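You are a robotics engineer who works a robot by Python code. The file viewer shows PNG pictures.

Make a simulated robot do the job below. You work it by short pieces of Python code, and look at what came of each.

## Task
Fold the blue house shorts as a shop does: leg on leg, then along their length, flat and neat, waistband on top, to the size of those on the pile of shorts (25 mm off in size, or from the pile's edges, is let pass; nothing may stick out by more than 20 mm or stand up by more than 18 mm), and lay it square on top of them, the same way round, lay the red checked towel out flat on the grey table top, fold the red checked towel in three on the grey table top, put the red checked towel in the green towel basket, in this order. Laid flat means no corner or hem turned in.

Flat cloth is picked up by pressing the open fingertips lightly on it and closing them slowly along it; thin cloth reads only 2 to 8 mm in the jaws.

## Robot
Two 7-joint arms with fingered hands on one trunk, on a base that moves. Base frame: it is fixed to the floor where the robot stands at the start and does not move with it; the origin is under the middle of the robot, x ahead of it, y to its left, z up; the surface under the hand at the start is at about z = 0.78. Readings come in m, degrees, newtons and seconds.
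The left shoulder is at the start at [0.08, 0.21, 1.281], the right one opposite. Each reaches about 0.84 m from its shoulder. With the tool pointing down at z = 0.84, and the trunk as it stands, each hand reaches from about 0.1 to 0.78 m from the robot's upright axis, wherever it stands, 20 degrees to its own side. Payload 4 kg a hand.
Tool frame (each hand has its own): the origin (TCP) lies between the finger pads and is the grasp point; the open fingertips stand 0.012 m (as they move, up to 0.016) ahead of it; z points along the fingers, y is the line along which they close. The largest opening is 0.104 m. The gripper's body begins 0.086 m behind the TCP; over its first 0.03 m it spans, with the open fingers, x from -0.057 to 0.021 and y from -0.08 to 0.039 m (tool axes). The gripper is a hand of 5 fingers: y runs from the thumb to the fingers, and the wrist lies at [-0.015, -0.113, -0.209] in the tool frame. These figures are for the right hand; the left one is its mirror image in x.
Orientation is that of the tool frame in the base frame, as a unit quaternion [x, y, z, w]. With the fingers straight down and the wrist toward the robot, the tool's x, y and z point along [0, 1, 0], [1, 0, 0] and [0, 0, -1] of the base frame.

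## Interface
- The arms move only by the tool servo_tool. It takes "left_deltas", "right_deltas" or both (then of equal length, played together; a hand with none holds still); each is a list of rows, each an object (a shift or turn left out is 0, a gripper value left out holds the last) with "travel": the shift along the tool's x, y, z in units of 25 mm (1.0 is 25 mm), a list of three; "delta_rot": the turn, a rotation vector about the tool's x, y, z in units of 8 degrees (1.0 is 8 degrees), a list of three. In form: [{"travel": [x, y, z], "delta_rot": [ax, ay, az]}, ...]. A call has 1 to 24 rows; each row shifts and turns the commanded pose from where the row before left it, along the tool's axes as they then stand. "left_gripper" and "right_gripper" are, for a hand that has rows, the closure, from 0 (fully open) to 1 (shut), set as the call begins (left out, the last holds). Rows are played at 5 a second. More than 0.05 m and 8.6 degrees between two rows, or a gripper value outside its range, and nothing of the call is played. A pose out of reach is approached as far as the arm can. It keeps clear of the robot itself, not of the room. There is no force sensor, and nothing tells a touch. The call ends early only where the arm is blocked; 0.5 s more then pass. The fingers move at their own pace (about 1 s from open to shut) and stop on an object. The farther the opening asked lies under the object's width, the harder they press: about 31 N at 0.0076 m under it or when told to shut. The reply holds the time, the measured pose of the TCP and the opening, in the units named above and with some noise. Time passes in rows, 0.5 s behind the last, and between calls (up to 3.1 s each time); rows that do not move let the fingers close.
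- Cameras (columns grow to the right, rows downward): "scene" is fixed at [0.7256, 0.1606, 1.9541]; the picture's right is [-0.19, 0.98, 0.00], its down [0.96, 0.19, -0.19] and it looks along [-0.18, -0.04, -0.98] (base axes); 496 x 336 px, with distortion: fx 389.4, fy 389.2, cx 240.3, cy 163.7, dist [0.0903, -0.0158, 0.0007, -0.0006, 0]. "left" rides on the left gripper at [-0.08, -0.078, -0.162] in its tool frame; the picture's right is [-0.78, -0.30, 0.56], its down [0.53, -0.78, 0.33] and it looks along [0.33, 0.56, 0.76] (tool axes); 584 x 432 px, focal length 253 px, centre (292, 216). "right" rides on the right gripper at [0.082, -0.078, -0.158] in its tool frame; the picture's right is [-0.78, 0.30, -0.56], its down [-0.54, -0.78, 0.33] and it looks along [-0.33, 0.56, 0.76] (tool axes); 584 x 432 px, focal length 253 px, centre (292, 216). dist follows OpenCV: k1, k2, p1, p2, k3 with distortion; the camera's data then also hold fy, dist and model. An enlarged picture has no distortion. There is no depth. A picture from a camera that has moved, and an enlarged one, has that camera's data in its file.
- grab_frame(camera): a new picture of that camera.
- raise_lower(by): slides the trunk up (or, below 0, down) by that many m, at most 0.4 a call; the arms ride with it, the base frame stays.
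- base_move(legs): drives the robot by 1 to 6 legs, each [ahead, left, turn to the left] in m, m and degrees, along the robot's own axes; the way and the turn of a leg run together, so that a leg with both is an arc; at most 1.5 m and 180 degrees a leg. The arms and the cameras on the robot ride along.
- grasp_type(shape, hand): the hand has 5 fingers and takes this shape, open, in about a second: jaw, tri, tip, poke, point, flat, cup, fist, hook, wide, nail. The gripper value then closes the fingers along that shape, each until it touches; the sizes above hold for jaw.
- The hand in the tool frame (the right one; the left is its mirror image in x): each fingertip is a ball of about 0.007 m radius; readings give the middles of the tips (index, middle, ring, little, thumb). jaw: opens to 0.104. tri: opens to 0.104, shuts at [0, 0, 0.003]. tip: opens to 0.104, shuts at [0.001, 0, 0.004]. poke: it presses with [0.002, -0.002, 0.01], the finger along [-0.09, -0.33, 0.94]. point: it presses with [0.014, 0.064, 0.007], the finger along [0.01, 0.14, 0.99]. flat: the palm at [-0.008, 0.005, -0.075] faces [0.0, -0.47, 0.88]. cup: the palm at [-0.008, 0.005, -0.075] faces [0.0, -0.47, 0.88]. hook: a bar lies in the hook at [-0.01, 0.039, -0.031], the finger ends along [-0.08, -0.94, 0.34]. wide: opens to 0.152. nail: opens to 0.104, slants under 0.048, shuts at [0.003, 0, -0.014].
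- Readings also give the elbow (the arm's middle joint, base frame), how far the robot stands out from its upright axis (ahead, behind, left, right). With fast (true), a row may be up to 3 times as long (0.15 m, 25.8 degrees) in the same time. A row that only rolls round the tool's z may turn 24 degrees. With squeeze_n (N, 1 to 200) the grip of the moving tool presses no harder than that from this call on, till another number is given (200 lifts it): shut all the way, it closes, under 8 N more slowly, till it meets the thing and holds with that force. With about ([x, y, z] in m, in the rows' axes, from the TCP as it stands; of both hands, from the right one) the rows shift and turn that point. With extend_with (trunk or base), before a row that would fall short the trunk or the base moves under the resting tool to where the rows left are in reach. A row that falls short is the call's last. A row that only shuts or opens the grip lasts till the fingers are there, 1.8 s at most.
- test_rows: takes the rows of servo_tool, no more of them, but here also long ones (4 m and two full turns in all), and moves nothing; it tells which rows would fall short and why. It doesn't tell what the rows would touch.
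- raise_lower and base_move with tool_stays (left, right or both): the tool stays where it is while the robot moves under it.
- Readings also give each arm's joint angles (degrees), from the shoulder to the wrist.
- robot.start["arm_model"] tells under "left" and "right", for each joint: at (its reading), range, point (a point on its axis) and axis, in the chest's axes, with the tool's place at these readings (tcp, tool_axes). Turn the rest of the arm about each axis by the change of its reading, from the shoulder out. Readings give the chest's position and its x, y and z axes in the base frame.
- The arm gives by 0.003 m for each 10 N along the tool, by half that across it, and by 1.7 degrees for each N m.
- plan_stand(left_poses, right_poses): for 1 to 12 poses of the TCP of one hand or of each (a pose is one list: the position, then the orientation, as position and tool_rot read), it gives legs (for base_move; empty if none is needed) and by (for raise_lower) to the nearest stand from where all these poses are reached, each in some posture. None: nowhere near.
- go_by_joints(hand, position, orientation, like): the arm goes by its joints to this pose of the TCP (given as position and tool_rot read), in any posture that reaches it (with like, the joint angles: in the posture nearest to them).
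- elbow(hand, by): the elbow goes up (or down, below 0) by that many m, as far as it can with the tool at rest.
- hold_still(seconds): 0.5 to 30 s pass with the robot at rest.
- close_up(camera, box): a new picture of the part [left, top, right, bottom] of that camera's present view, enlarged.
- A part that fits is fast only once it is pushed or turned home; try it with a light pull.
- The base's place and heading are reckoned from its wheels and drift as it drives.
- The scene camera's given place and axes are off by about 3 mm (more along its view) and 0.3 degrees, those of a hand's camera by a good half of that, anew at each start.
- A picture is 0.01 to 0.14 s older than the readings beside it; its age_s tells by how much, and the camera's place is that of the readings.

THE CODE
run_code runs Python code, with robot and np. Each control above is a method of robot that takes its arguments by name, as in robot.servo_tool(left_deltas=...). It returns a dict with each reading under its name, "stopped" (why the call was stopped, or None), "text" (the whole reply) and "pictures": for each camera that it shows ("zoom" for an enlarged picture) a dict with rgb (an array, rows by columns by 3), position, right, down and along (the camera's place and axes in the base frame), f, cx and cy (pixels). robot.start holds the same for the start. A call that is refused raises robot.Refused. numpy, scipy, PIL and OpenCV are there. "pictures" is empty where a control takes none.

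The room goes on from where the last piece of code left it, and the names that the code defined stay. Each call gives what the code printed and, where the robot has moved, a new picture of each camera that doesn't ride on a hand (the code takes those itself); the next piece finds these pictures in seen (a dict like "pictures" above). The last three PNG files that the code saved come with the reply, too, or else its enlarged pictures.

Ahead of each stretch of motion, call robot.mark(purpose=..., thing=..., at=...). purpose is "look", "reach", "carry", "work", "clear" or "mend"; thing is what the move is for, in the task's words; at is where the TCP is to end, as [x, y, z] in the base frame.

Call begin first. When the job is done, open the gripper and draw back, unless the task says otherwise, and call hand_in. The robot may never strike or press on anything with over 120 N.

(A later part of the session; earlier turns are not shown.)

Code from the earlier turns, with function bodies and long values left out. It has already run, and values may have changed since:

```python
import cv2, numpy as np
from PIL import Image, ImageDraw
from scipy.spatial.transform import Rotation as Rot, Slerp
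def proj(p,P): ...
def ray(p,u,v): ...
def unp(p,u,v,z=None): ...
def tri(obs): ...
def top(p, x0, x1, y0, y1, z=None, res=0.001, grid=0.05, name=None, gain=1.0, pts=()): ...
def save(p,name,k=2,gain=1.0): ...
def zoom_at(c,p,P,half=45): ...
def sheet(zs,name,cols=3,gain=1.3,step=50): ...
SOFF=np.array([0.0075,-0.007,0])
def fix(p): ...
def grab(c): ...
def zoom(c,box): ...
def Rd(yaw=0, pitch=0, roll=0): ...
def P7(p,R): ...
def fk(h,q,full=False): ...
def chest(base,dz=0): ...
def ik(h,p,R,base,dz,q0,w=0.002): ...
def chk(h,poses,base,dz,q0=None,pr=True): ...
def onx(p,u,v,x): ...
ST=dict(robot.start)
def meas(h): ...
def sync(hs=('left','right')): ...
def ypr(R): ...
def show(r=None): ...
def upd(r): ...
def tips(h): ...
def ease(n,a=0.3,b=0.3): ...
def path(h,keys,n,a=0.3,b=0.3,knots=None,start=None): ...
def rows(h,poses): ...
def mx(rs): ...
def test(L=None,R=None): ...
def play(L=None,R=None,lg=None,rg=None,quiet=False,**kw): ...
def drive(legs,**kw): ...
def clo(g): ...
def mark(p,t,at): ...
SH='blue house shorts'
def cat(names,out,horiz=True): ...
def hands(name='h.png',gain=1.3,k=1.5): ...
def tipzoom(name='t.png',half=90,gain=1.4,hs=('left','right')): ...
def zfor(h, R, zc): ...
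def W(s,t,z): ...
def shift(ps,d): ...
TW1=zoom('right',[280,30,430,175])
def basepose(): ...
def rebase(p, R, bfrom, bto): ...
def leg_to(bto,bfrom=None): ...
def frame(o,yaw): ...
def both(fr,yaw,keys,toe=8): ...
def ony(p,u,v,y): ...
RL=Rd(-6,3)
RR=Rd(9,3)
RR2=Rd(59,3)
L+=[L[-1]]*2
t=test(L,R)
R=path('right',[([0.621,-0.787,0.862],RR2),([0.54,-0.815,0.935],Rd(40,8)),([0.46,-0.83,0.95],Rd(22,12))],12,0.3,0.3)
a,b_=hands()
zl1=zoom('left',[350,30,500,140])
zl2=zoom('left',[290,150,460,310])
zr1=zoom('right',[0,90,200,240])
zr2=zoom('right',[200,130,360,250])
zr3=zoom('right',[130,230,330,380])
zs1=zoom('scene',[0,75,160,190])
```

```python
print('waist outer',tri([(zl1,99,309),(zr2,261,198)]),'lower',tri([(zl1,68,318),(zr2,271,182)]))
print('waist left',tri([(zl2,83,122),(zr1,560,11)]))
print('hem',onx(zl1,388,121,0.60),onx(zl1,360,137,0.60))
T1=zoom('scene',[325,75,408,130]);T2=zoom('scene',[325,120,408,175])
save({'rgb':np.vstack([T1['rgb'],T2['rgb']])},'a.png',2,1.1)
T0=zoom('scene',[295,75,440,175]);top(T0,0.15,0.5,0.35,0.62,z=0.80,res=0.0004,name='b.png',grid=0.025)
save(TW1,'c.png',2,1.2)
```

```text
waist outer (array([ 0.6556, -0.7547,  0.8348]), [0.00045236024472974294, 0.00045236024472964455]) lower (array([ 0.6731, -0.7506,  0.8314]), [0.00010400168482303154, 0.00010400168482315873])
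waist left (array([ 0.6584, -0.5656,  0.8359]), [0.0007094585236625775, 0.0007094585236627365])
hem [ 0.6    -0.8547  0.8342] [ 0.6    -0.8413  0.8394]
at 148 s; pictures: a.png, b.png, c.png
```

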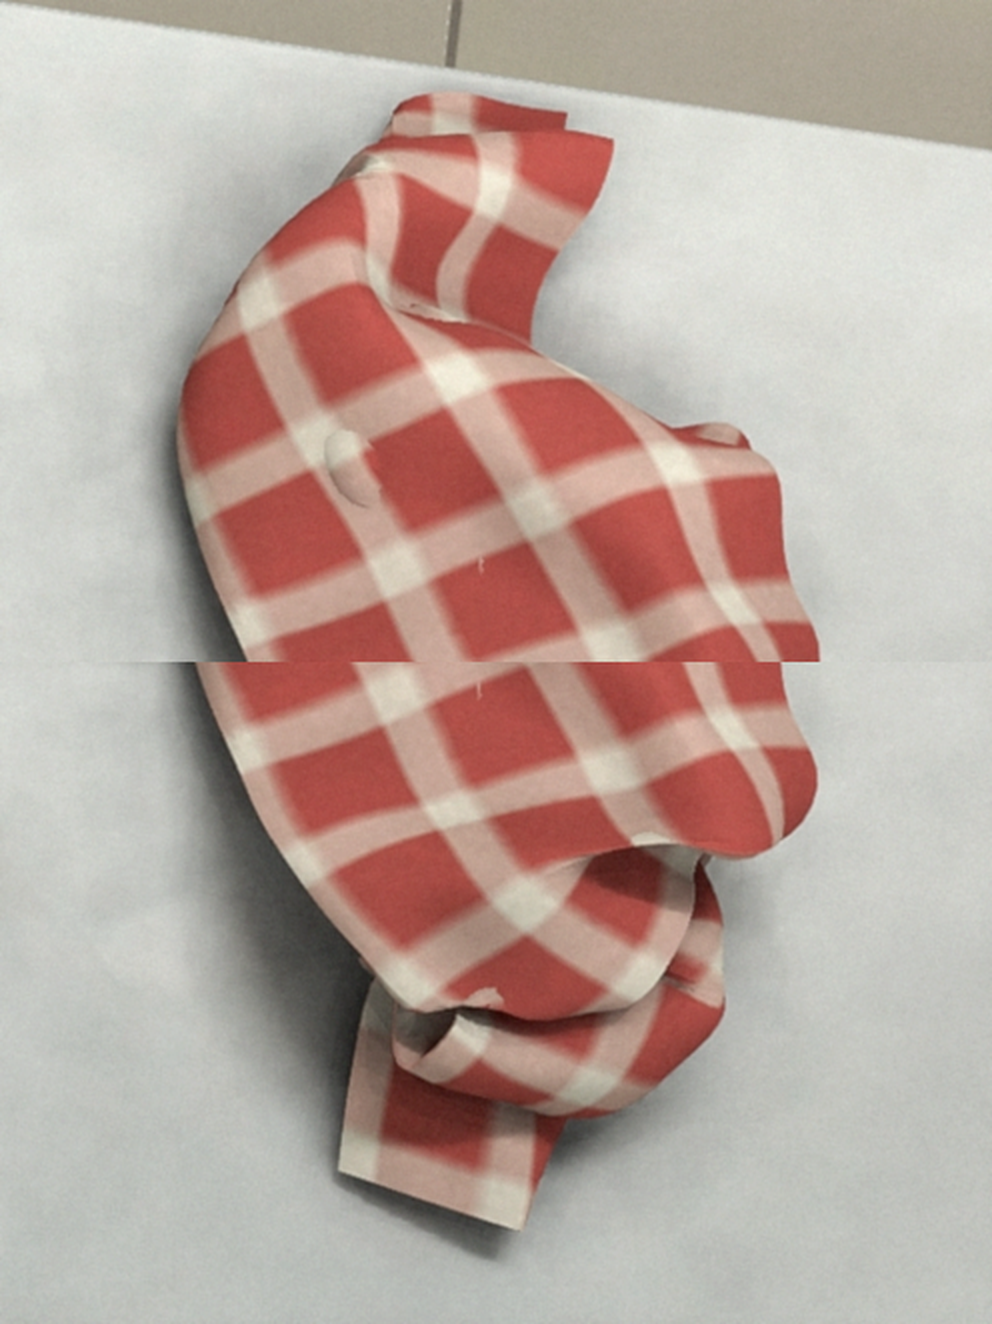

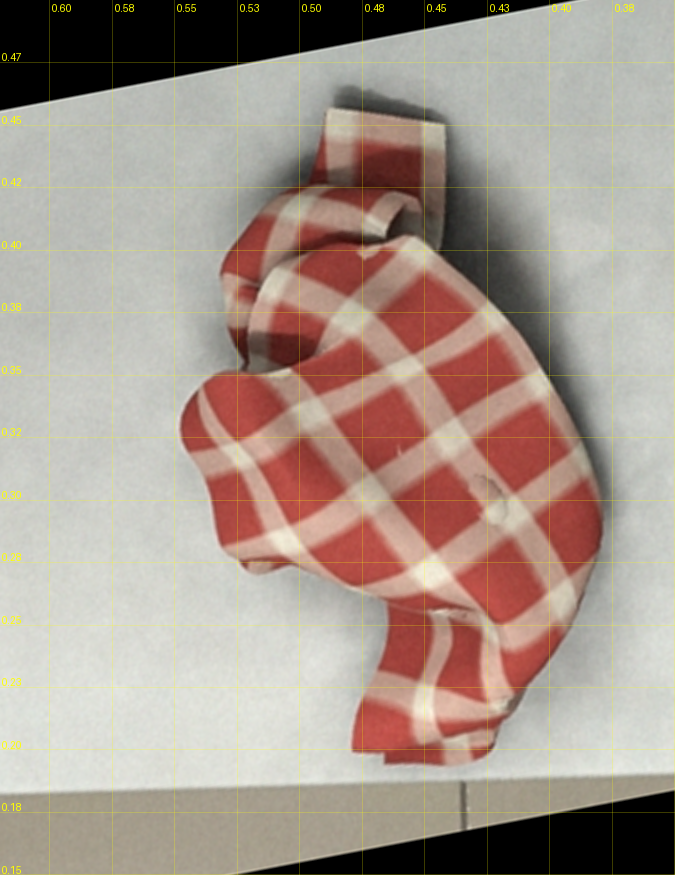

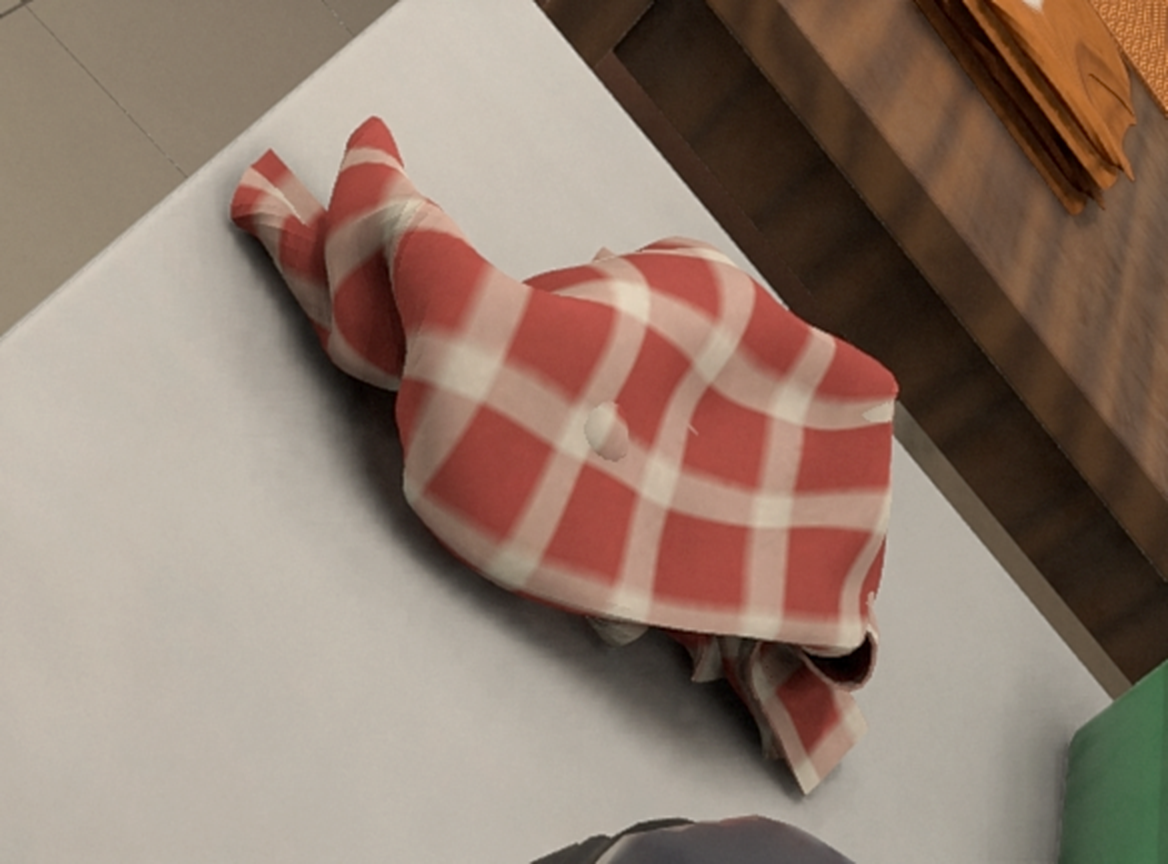

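```python
TO='red checked towel'
print('A',tri([(T2,339/2,1170/2-331),(TW1,807/2,796/2)]))
print('B',tri([(T1,614/2,139/2),(TW1,375/2,117/2)]))
print('C',tri([(T1,567/2,112/2),(TW1,270/2,149/2)]))
print('bump',tri([(T1,348/2,460/2),(TW1,605/2,428/2)]))
mark('reach',TO,[0.21,0.47,0.88])
drive([leg_to([0.0,0.07,0.0])])
a,b_=hands()
```

```text
A (array([0.4476, 0.4459, 0.7867]), [0.00046139030479591263, 0.00046139030479597806])
B (array([0.205 , 0.4767, 0.811 ]), [0.00036713833636721493, 0.0003671383363672616])
C (array([0.1873, 0.4713, 0.784 ]), [0.00020432467004280342, 0.00020432467004281938])
bump (array([0.3094, 0.4173, 0.8287]), [0.0002605717092594916, 0.0002605717092596258])
l [0.4832 0.1736 0.9501] [-23.2  12.   -0.2] open 0.0065 dcmd [0. 0. 0.] q [ 13   3 -17 114  15 -69 -17]
r [ 0.4852 -0.1358  0.9492] [20.5 12.   0.1] open 0.0275 dcmd [0. 0. 0.] q [ 38   6 -28 112  26 -73 -28]
t 151.7 base [0.0084, 0.0656, -1.0] chest z 1.2804
at 152 s; pictures: scene, h.png
```

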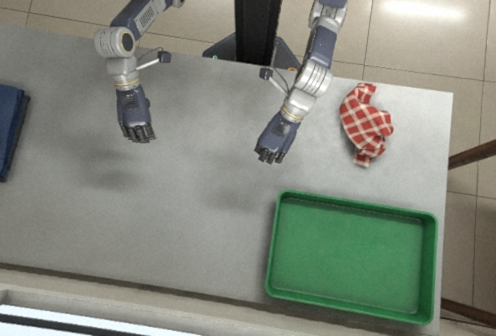

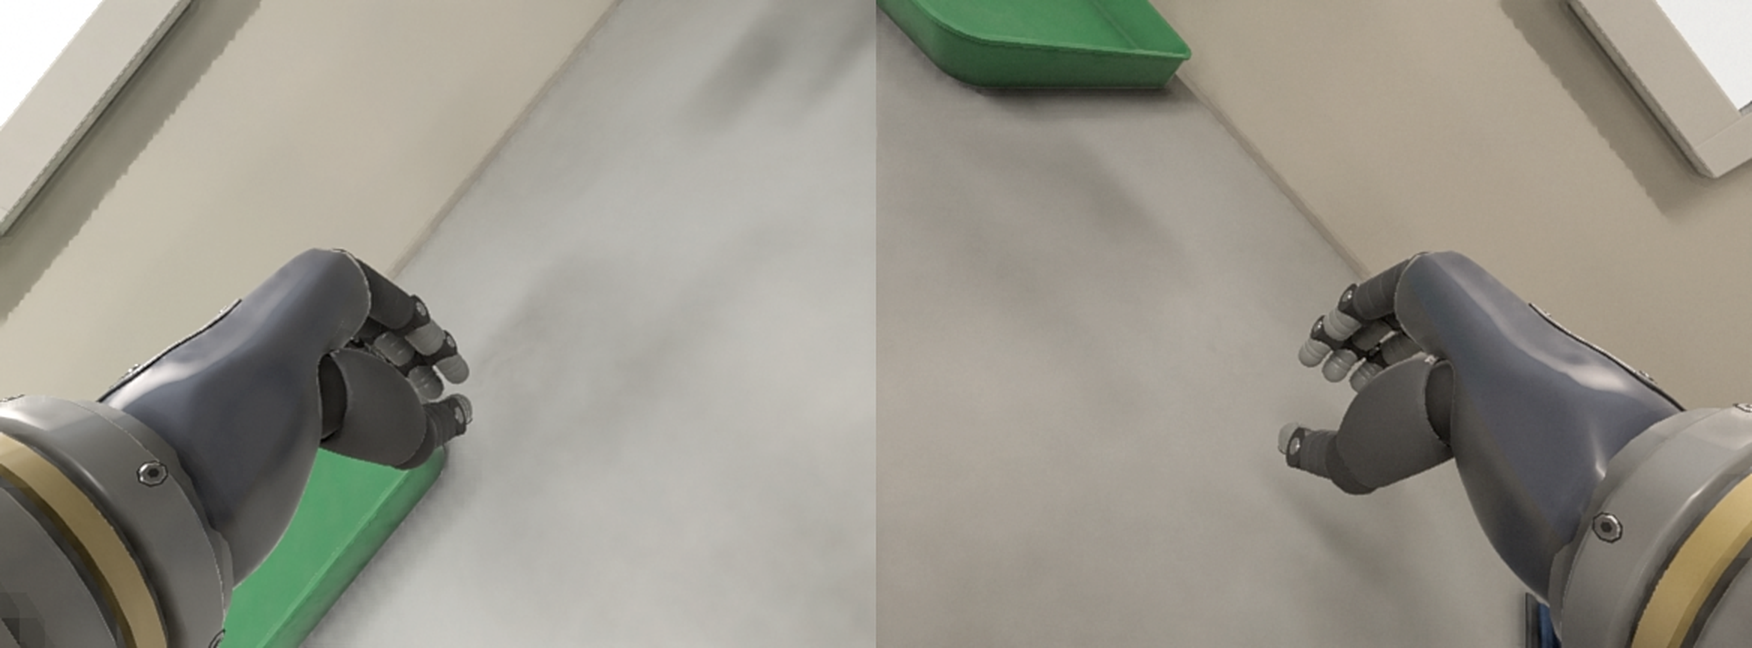

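```python
REG=[0,0,0]  # dx,dy,dyaw(deg) about (0.5,0.1), scene -> reckoned frame
def fix(p):
    q=dict(p)
    if abs(p['position'][2]-1.9541)<1e-3 and abs(p['position'][0]-0.7256)<1e-4:
        Rz=Rot.from_euler('z',REG[2],degrees=True);c=np.array([0.5,0.1,0])
        q['position']=Rz.apply(p['position']+SOFF-c)+c+[REG[0],REG[1],0]
        for k in('right','down','along'):q[k]=Rz.apply(p[k])
    return q
def overlay(p,pts,r=4):
    I=Image.fromarray(p['rgb']);D=ImageDraw.Draw(I)
    for u_,v_ in proj(p,np.array(pts)):
        if np.isfinite(u_):D.ellipse([u_-r,v_-r,u_+r,v_+r],outline=(255,0,255))
    q=dict(p);q['rgb']=np.array(I);return q
s=grab('scene');zz=[]
for h in('left','right'):
    z=zoom_at('scene',s,meas(h)[0],42);zz.append(overlay(z,tips(h),16))
sheet(zz,'a.png',cols=2,gain=1.5);Image.open('a.png').resize((1984,662),Image.LANCZOS).save('a.png')
top(a,0.5,1.0,-0.3,0.45,z=0.781,res=0.001,name='a1.png',gain=1.3);top(b_,0.5,1.0,-0.3,0.45,z=0.781,res=0.001,name='a2.png',gain=1.3)
top(zoom('scene',[100,150,380,336]),0.5,1.0,-0.3,0.45,z=0.781,res=0.001,name='a3.png',gain=1.3)
cat(['a1.png','a2.png'],'a4.png');cat(['a4.png','a3.png'],'b.png',False)
```

```text
at 152 s; pictures: a.png, b.png
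```

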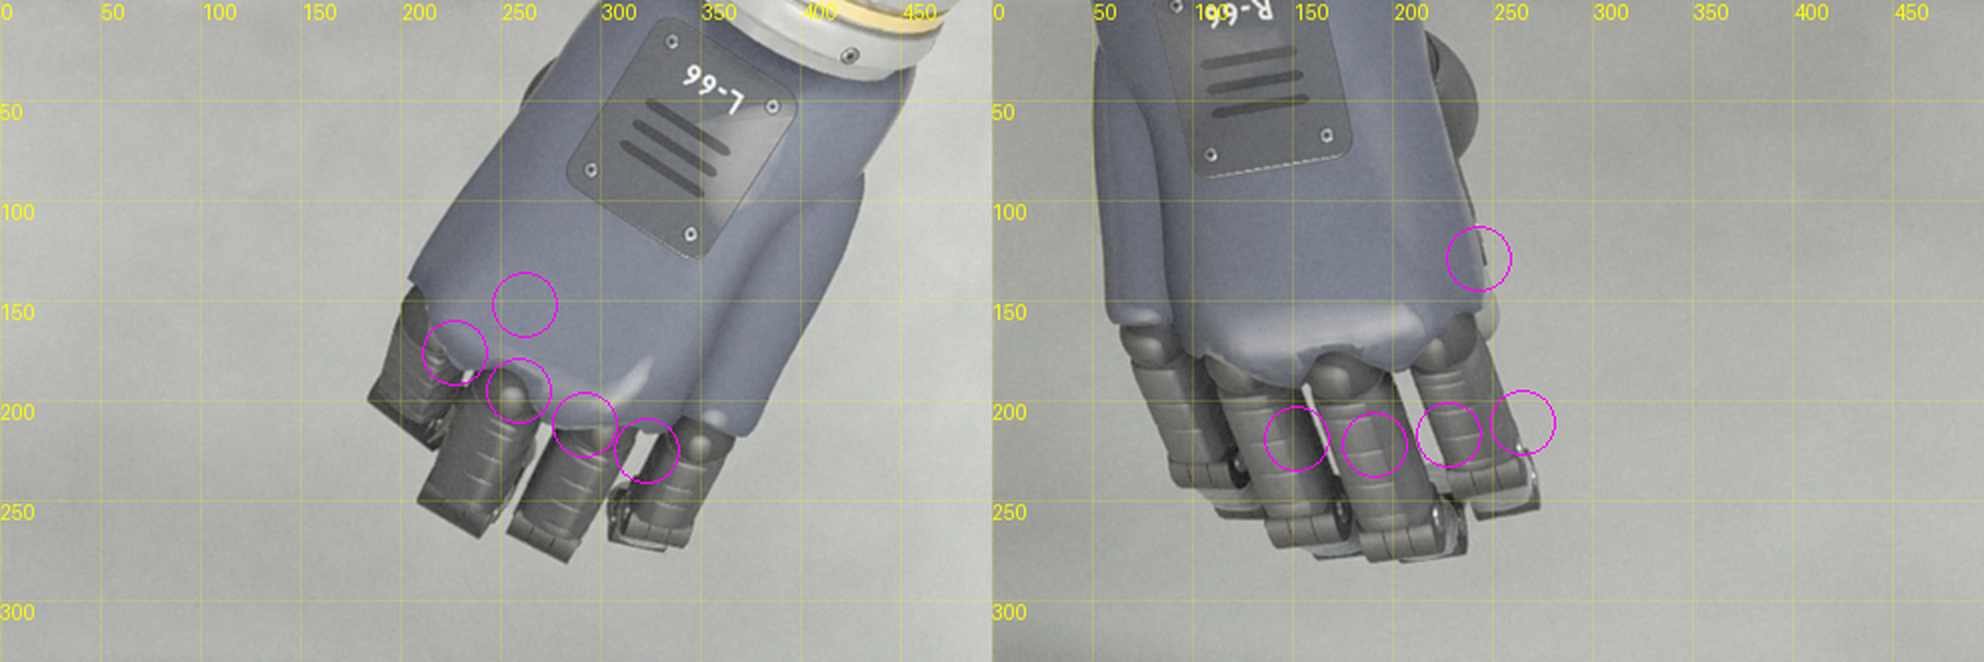

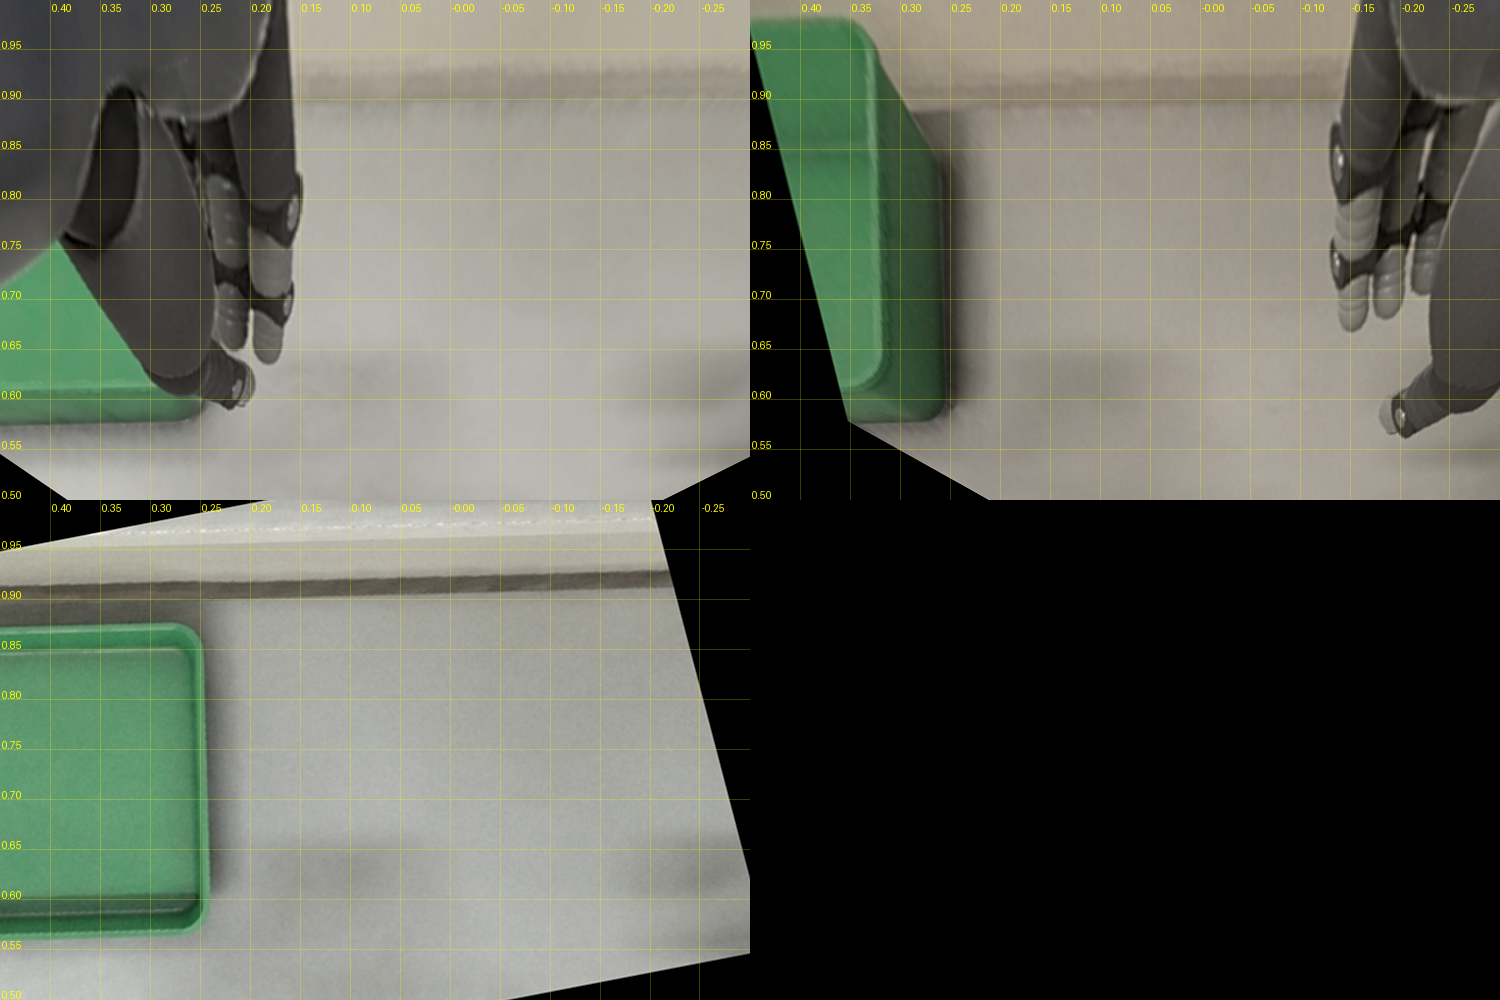

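```python
REG=[-0.011,0,0]
mark('reach',TO,[0.2,0.46,0.9])
L=path('left',[([0.33,0.37,0.945],Rd(0,4)),([0.205,0.49,0.90],Rd(15,-8))],15,0.3,0.3)
t=test(L,None)
if 'every row is in reach' in t:
    play(L,None,lg=clo(0.04))
    a=grab('left');save(a,'a.png',2,1.1)
    TL1=zoom_at('left',a,[0.2,0.45,0.80],100);sheet([TL1],'b.png',cols=1,gain=1.1);Image.open('b.png').resize((1168,864),Image.LANCZOS).save('b.png')
```

```text
L max (np.float64(0.04), np.float64(4.3))
every row is in reach
left fingertips at the last pose, as now bent (base frame): [[0.215, 0.487, 0.894], [0.21, 0.503, 0.894], [0.207, 0.519, 0.898], [0.206, 0.535, 0.91], [0.195, 0.488, 0.899]]
l [0.2054 0.4909 0.8997] [15.1 -8.  -0.1] open 0.0375 dcmd [ 0.4  0.9 -0.3] q [ 46  -8  35 120  31 -98 -55]
r [ 0.4857 -0.1346  0.9493] [20.5 12.  -0. ] open 0.0275 dcmd [0.5 1.2 0.1] q [ 38   6 -28 111  26 -73 -28]
t 155.3 base [0.0084, 0.0656, -1.0] chest z 1.2804
at 155 s; pictures: scene, a.png, b.png
```

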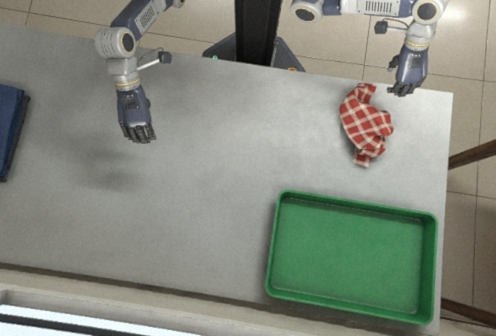

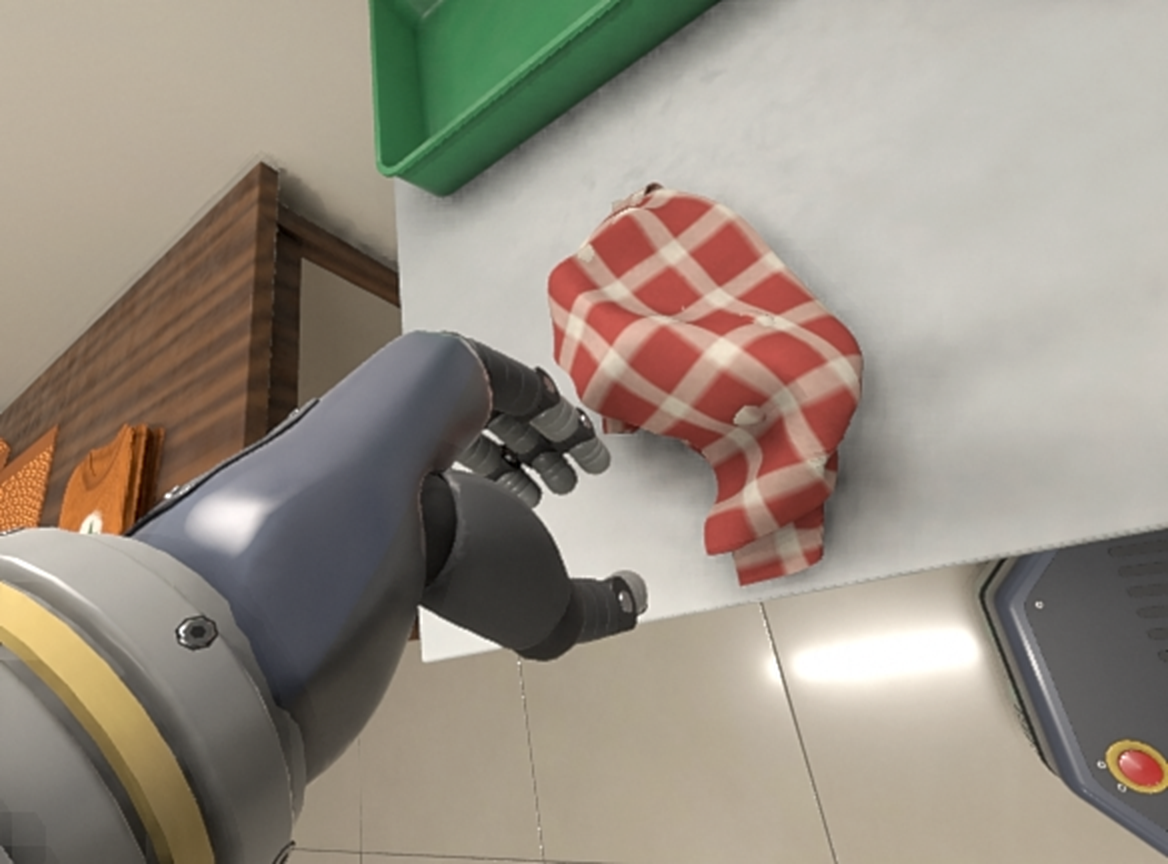

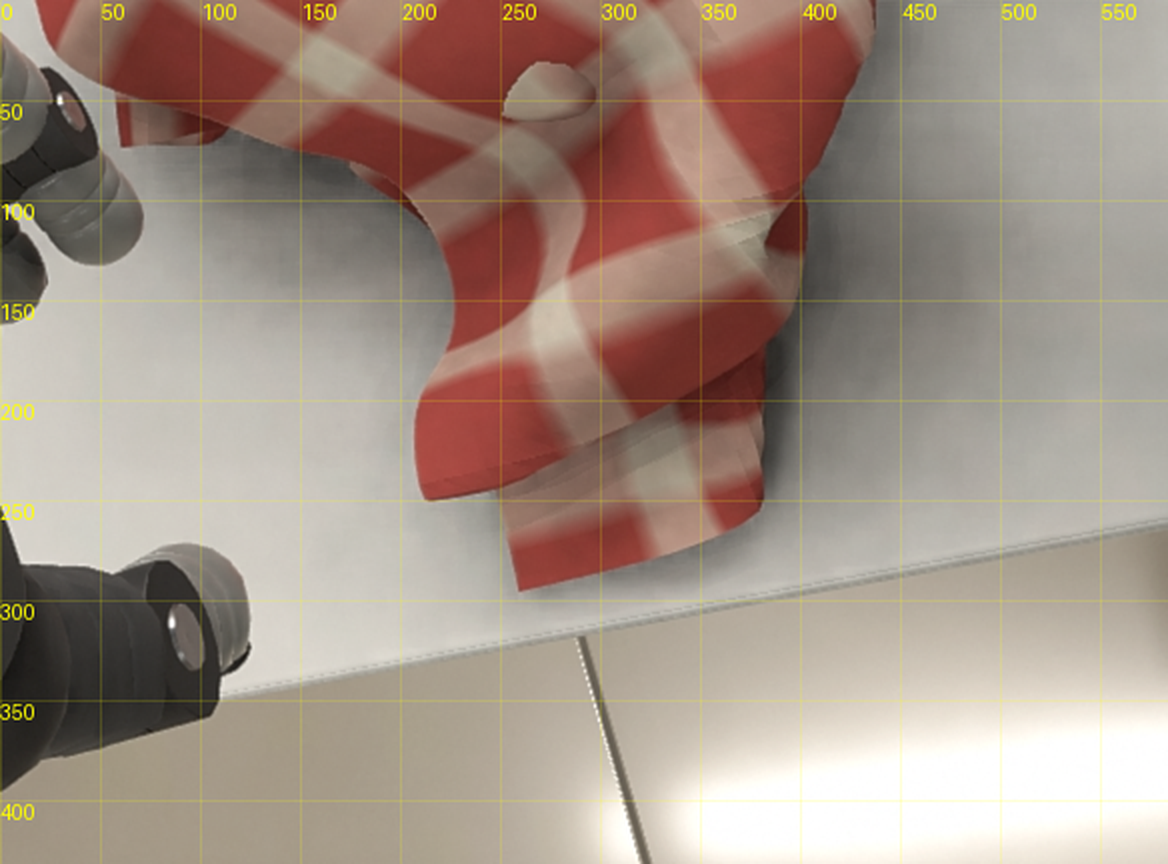

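```python
T1=zoom('scene',[325,75,408,130])
for n,l,s_ in [('B tip',(213,249),(614,139)),('B cross',(277,158),(492,190)),('left edge stripe',(213,190),(570,232)),('near edge stripe',(300,217),(497,133)),('C tip',(259,295),(567,112)),('C stripe',(345,272),(452,96)),('right cross',(372,120),(372,162))]:
    X,e=tri([(TL1,*l),(T1,s_[0]/2,s_[1]/2)]);print(n,X,np.round(e,4))
print('table edge',unp(TL1,200,331,0.781),unp(TL1,500,272,0.781))
b=basepose()
for yaw,p in[(-45,40),(-30,40),(-20,40),(-30,50),(0,50)]:
    print(yaw,p,end=' ');chk('left',[([0.205,0.462,0.812],Rd(yaw,p))],b,0,q0=ST['left_joint angles'])
```

```text
B tip [0.1942 0.4767 0.8123] [0.0003 0.0003]
B cross [0.2176 0.4458 0.8207] [0.0005 0.0005]
left edge stripe [0.2157 0.4738 0.7998] [0.0017 0.0017]
near edge stripe [0.1985 0.4461 0.8129] [0.0004 0.0004]
C tip [0.1771 0.4713 0.7865] [0.0006 0.0006]
C stripe [0.1796 0.4401 0.7889] [0.0004 0.0004]
right cross [0.2199 0.4135 0.8291] [0.0012 0.0012]
table edge [0.1681 0.4987 0.781 ] [0.1715 0.3956 0.781 ]
-45 40 l [0.205 0.462 0.812] err 0.000 0.0 marg 16 [ -45.  -41.   79.   52.  119.  -99. -128.] [-0.06  0.4   1.06]
-30 40 l [0.205 0.462 0.812] err 0.000 0.0 marg 22 [ -26.  -35.   77.   61.  114.  -93. -122.] [-0.08  0.34  1.04]
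-20 40 l [0.205 0.462 0.812] err 0.000 0.0 marg 25 [ -11.  -31.   74.   66.  110.  -90. -119.] [-0.07  0.29  1.03]
-30 50 l [0.205 0.462 0.812] err 0.000 0.0 marg 15 [ -34.  -35.   80.   47.  124. -100. -130.] [-0.06  0.36  1.04]
0 50 l [0.205 0.462 0.812] err 0.000 0.0 marg 25 [  19.  -24.   62.   66.  112.  -90. -124.] [-0.03  0.22  1.01]
at 155 s; pictures: 383_zoom.png
```

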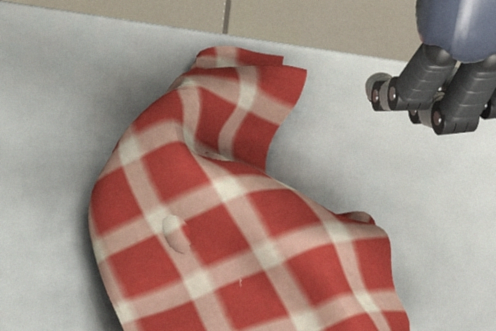

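```python
RB=Rd(-20,45);PB=np.array([0.209,0.461,0.8175])
mark('reach',TO,PB)
L=path('left',[([0.176,0.475,0.868],Rd(-8,28)),(PB-RB.apply([0,0,0.035]),RB),(PB,RB)],16,0.2,0.3,knots=[0,0.5,0.75,1])
t=test(L,None)
if 'every row is in reach' in t:
    play(L,None,lg=clo(0.03))
    print(tips('left'))
    tipzoom(hs=('left',),half=110);T1=zoom('scene',[325,65,420,130]);save(T1,'a.png',2)
```

```text
L max (np.float64(0.01), np.float64(7.1))
every row is in reach
left fingertips at the last pose, as now bent (base frame): [[0.227, 0.448, 0.833], [0.233, 0.464, 0.833], [0.237, 0.48, 0.837], [0.235, 0.498, 0.846], [0.192, 0.467, 0.795]]
l [0.209  0.4617 0.8167] [-20.   44.9  -0. ] open 0.03 dcmd [ 0.   0.7 -0.8] q [ -12  -22   89   62  100 -102 -119]
r [ 0.4855 -0.1344  0.9493] [20.5 12.  -0. ] open 0.0275 dcmd [0.3 1.4 0.1] q [ 38   6 -28 111  26 -72 -28]
t 159.1 base [0.0084, 0.0656, -1.0] chest z 1.2807
[[0.2239 0.4493 0.8295]
 [0.2301 0.4662 0.8287]
 [0.2342 0.4816 0.8326]
 [0.2328 0.4988 0.8426]
 [0.1962 0.4661 0.7988]]
at 159 s; pictures: scene, t.png, a.png
```

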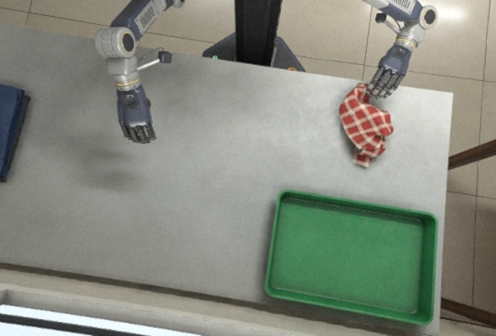

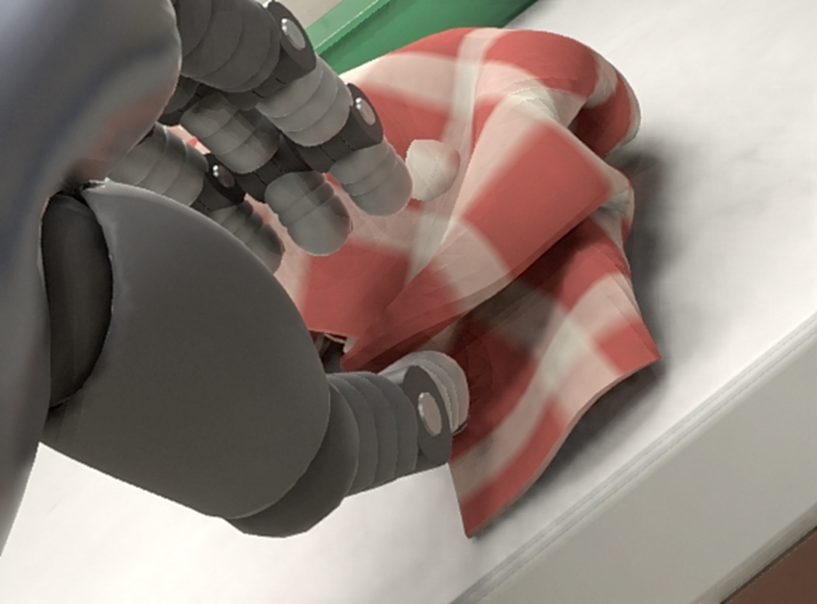

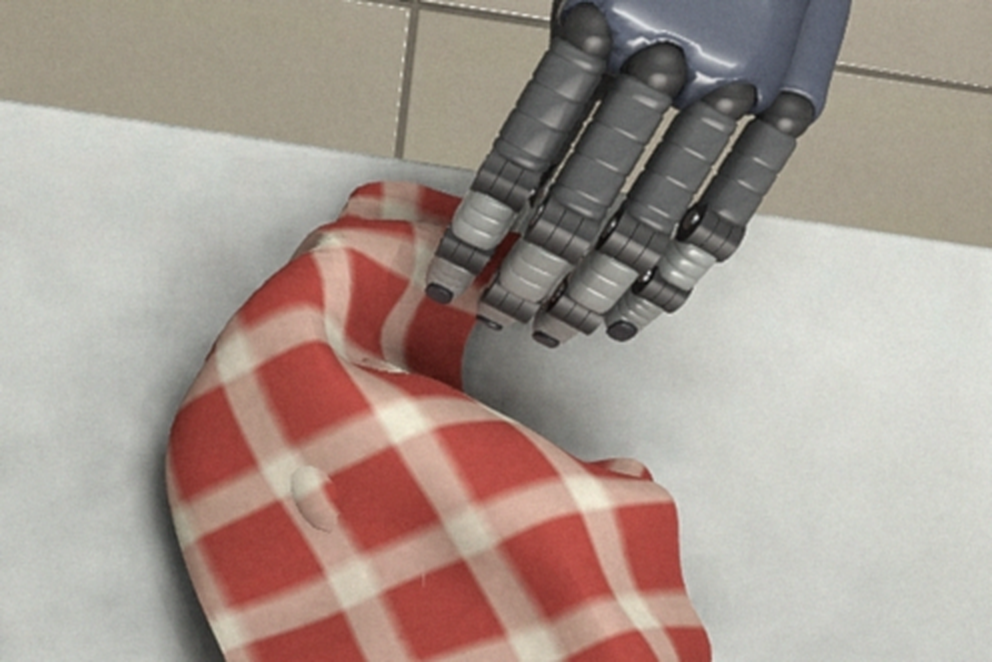

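```python
L=path('left',[(PB+RB.apply([0,0,0.003]),RB)],2,0,0);L+=[L[-1]]*3
play(L,None,lg=1,squeeze_n=7)
tipzoom(hs=('left',),half=110,name='t1.png')
mark('carry',TO,[0.33,0.40,0.98])
L=path('left',[([0.225,0.458,0.86],RB),([0.31,0.43,0.98],Rd(-20,35))],10,0.4,0.3)
play(L,None,lg=1,squeeze_n=15)
tipzoom(hs=('left',),half=160,name='t2.png');cat(['t1.png','t2.png'],'t.png')
T1=zoom('scene',[300,65,440,170]);save(T1,'a.png',2)
```

```text
l [0.2109 0.4614 0.8148] [-20.   44.9  -0. ] open 0.0 dcmd [-0.1  1.1 -0.6] q [ -13  -22   89   61   99 -101 -120]
r [ 0.4855 -0.1343  0.9494] [20.5 12.  -0. ] open 0.0275 dcmd [0.3 1.5 0.2] q [ 38   6 -28 111  26 -72 -28]
t 160.5 base [0.0084, 0.0656, -1.0] chest z 1.2807
l [0.3104 0.4315 0.9801] [-20.   35.3  -0.1] open 0.0 dcmd [0.4 1.5 0.1] q [ -5 -20  75 109  92 -88 -76]
r [ 0.4856 -0.1344  0.9493] [20.5 12.  -0. ] open 0.0275 dcmd [0.4 1.4 0.1] q [ 38   6 -28 111  26 -72 -28]
t 163.1 base [0.0084, 0.0656, -1.0] chest z 1.2806
at 163 s; pictures: scene, t.png, a.png
```

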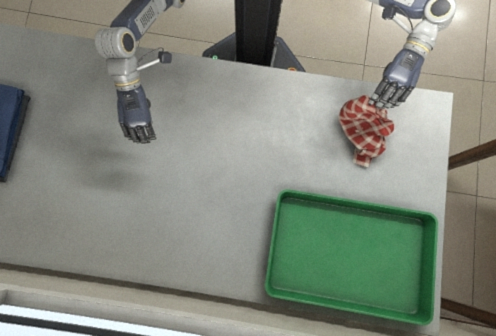

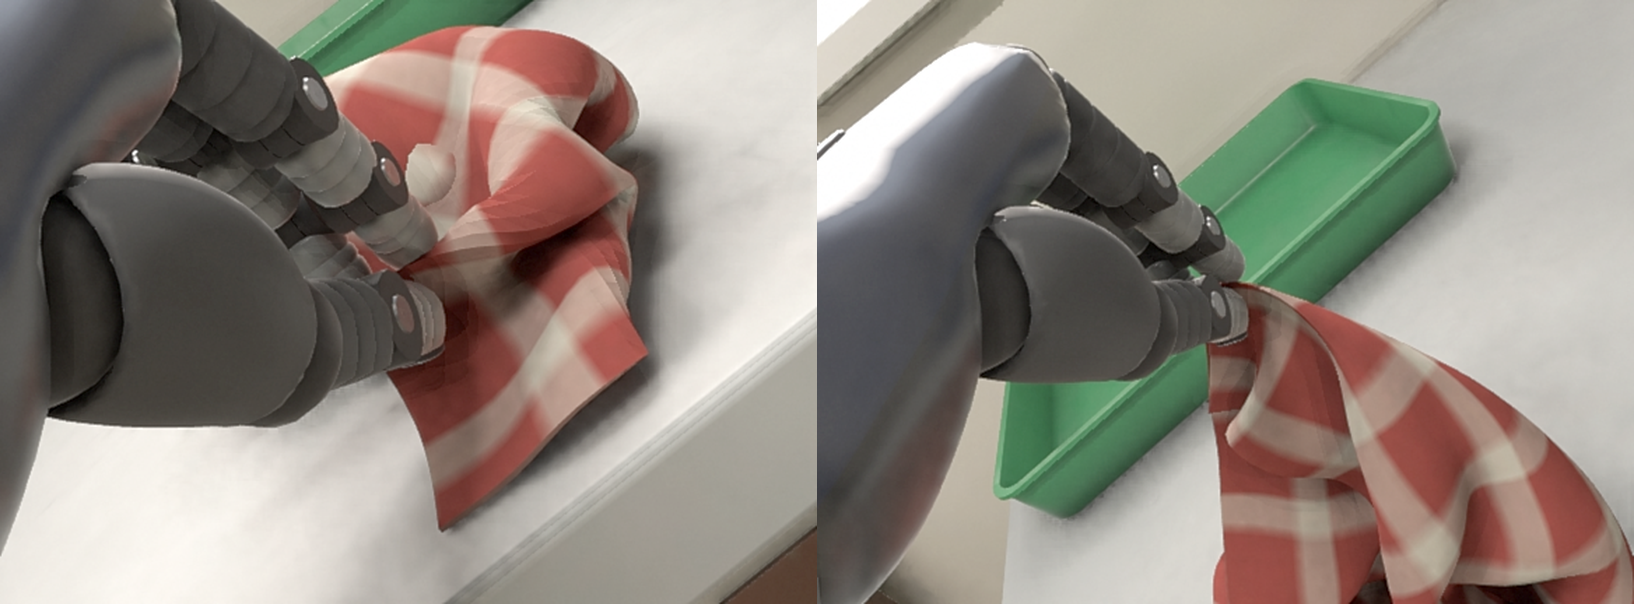

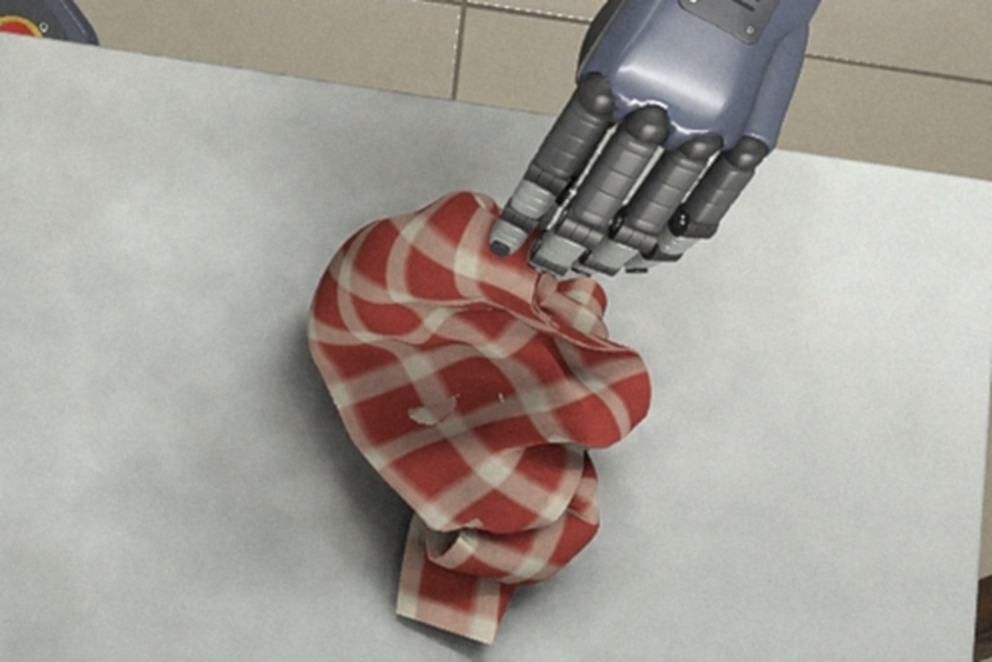

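```python
mark('work',TO,[0.45,0.2,1.36])
L=path('left',[([0.37,0.37,1.17],Rd(-22,48)),([0.46,0.2,1.36],Rd(-28,62))],18,0.25,0.35)
R=path('right',[([0.38,-0.12,1.0],Rd(35,52))],18,0.25,0.35)
t=test(L,R)
if 'every row is in reach' in t:
    play(L,R,rg=clo(0.05))
    a,b_=hands(gain=1.1)
    T1=zoom('scene',[180,10,400,170]);save(T1,'a.png',2)
```

```text
L max (np.float64(0.038), np.float64(2.4))
R max (np.float64(0.009), np.float64(3.3))
every row is in reach
left fingertips at the last pose, as now bent (base frame): [[0.464, 0.193, 1.364], [0.471, 0.209, 1.363], [0.472, 0.226, 1.36], [0.471, 0.244, 1.368], [0.46, 0.201, 1.351]]
right fingertips at the last pose, as now bent (base frame): [[0.39, -0.105, 1.015], [0.4, -0.119, 1.015], [0.407, -0.134, 1.018], [0.409, -0.151, 1.027], [0.371, -0.127, 0.98]]
l [0.4595 0.2017 1.36  ] [-27.4  61.9  -0.5] open 0.0 dcmd [-0.5  1.7  0. ] q [ 30  48 -10 136  48 -77   8]
r [ 0.38   -0.1194  1.    ] [35.4 52.  -0.6] open 0.0475 dcmd [0.  0.6 0. ] q [ 52 -24  -4 115  88 -84 -89]
t 169.8 base [0.0084, 0.0656, -1.0] chest z 1.2802
at 171 s; pictures: scene, h.png, a.png
```

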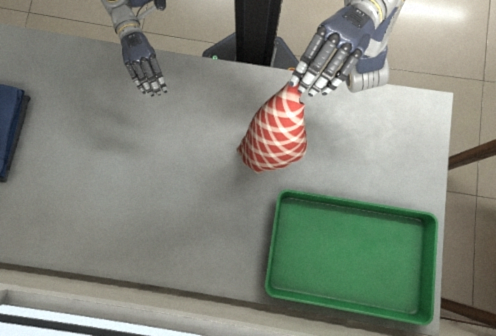

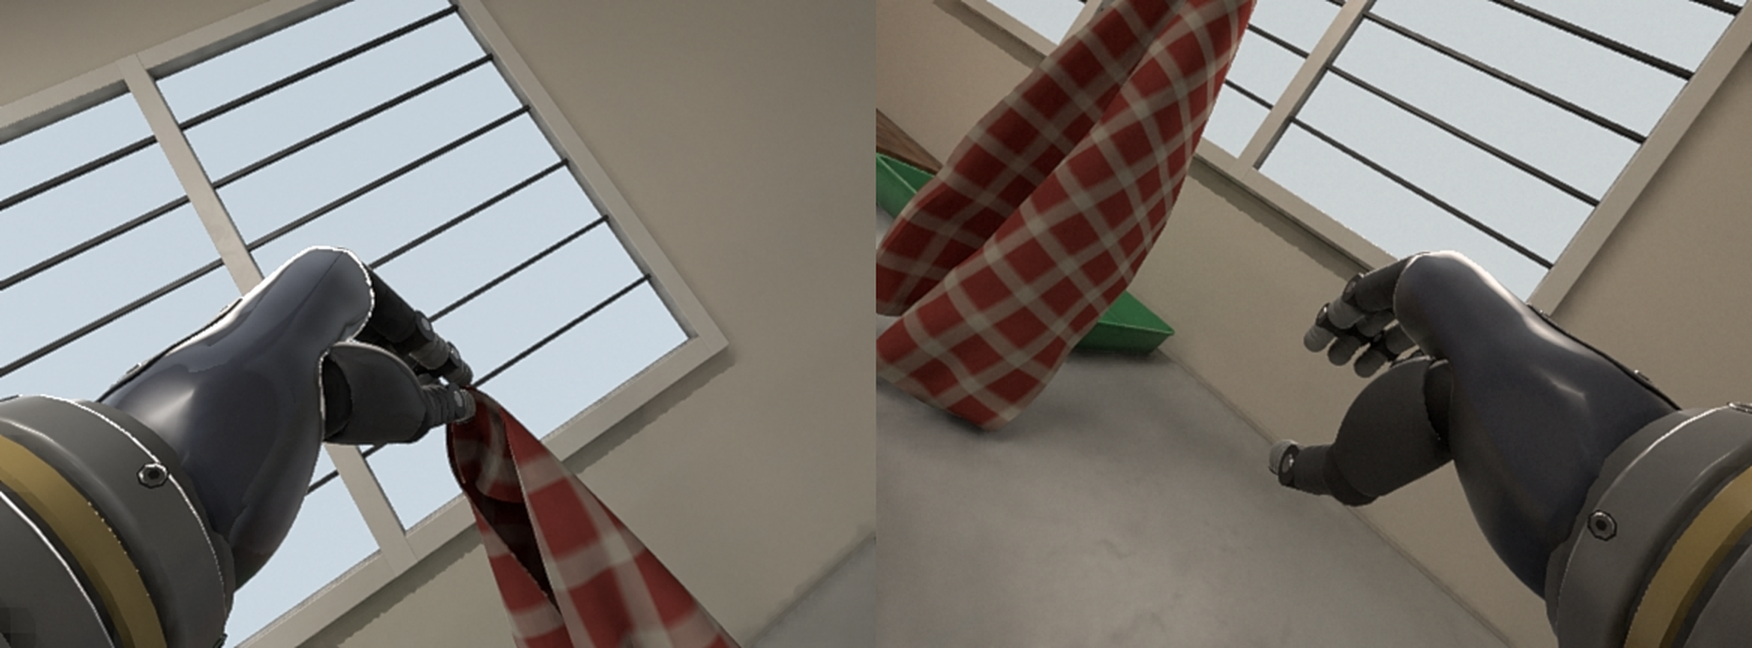

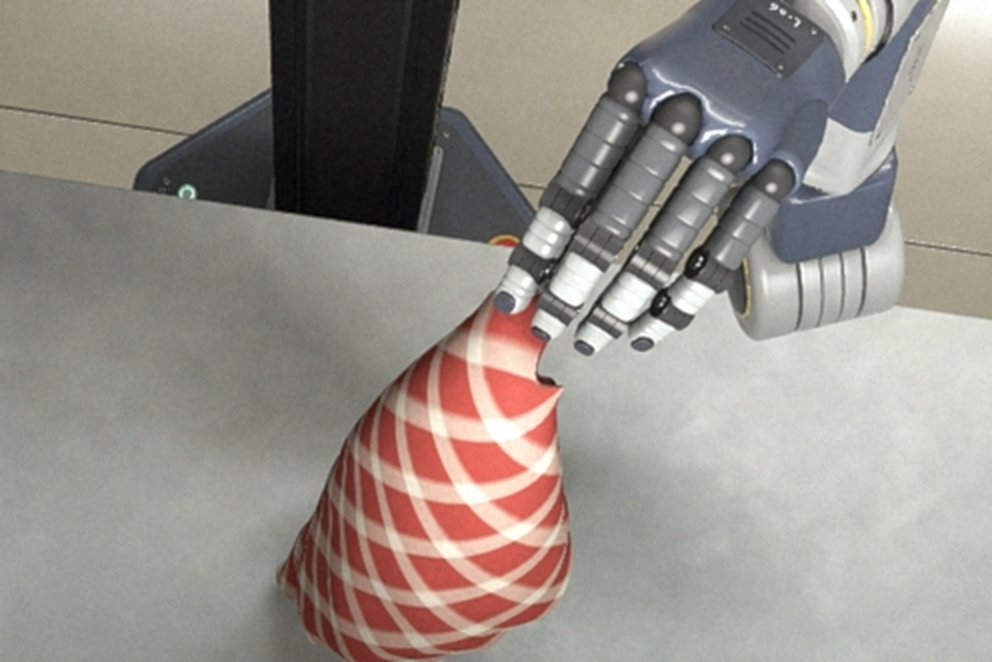

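```python
def side(p,o,ax,s0,s1,z0,z1,res=0.001,name=None,gain=1.3,grid=0.05):
    # view on the upright plane through o along ax (unit, horizontal); ax runs to the picture's right
    ss=np.arange(s0,s1,res);zs_=np.arange(z1,z0,-res);Z,S=np.meshgrid(zs_,ss,indexing='ij')
    P=np.stack([o[0]+S*ax[0],o[1]+S*ax[1],Z],-1)
    uv=np.nan_to_num(proj(p,P),nan=-10).astype(np.float32);im=cv2.remap(p['rgb'],uv[...,0],uv[...,1],cv2.INTER_CUBIC)
    I=Image.fromarray((255*(im/255.)**(1/gain)).astype(np.uint8));D=ImageDraw.Draw(I,'RGBA')
    for z in np.arange(np.ceil(z0/grid)*grid,z1,grid):
        r=(z1-z)/res;D.line([(0,r),(I.width,r)],fill=(255,255,0,60));D.text((2,r-11),f'{z:.2f}',fill=(255,255,0,255))
    for s in np.arange(np.ceil(s0/grid)*grid,s1,grid):
        c=(s-s0)/res;D.line([(c,0),(c,I.height)],fill=(255,255,0,60));D.text((c+2,2),f'{s:.2f}',fill=(255,255,0,255))
    I.save(name)
zr=zoom('right',[0,0,400,296]);save(zr,'a.png',2,1.6)
side(zr,[0.46,0.2],[0.78,-0.62],-0.25,0.25,0.72,1.4,res=0.0008,name='b.png',gain=1.6)
T1=zoom('scene',[228,95,320,180]);save(T1,'c.png',2,1.1)
print(zr['position'])
```

```text
[ 0.1917 -0.1528  1.0366]
at 172 s; pictures: a.png, b.png, c.png
```

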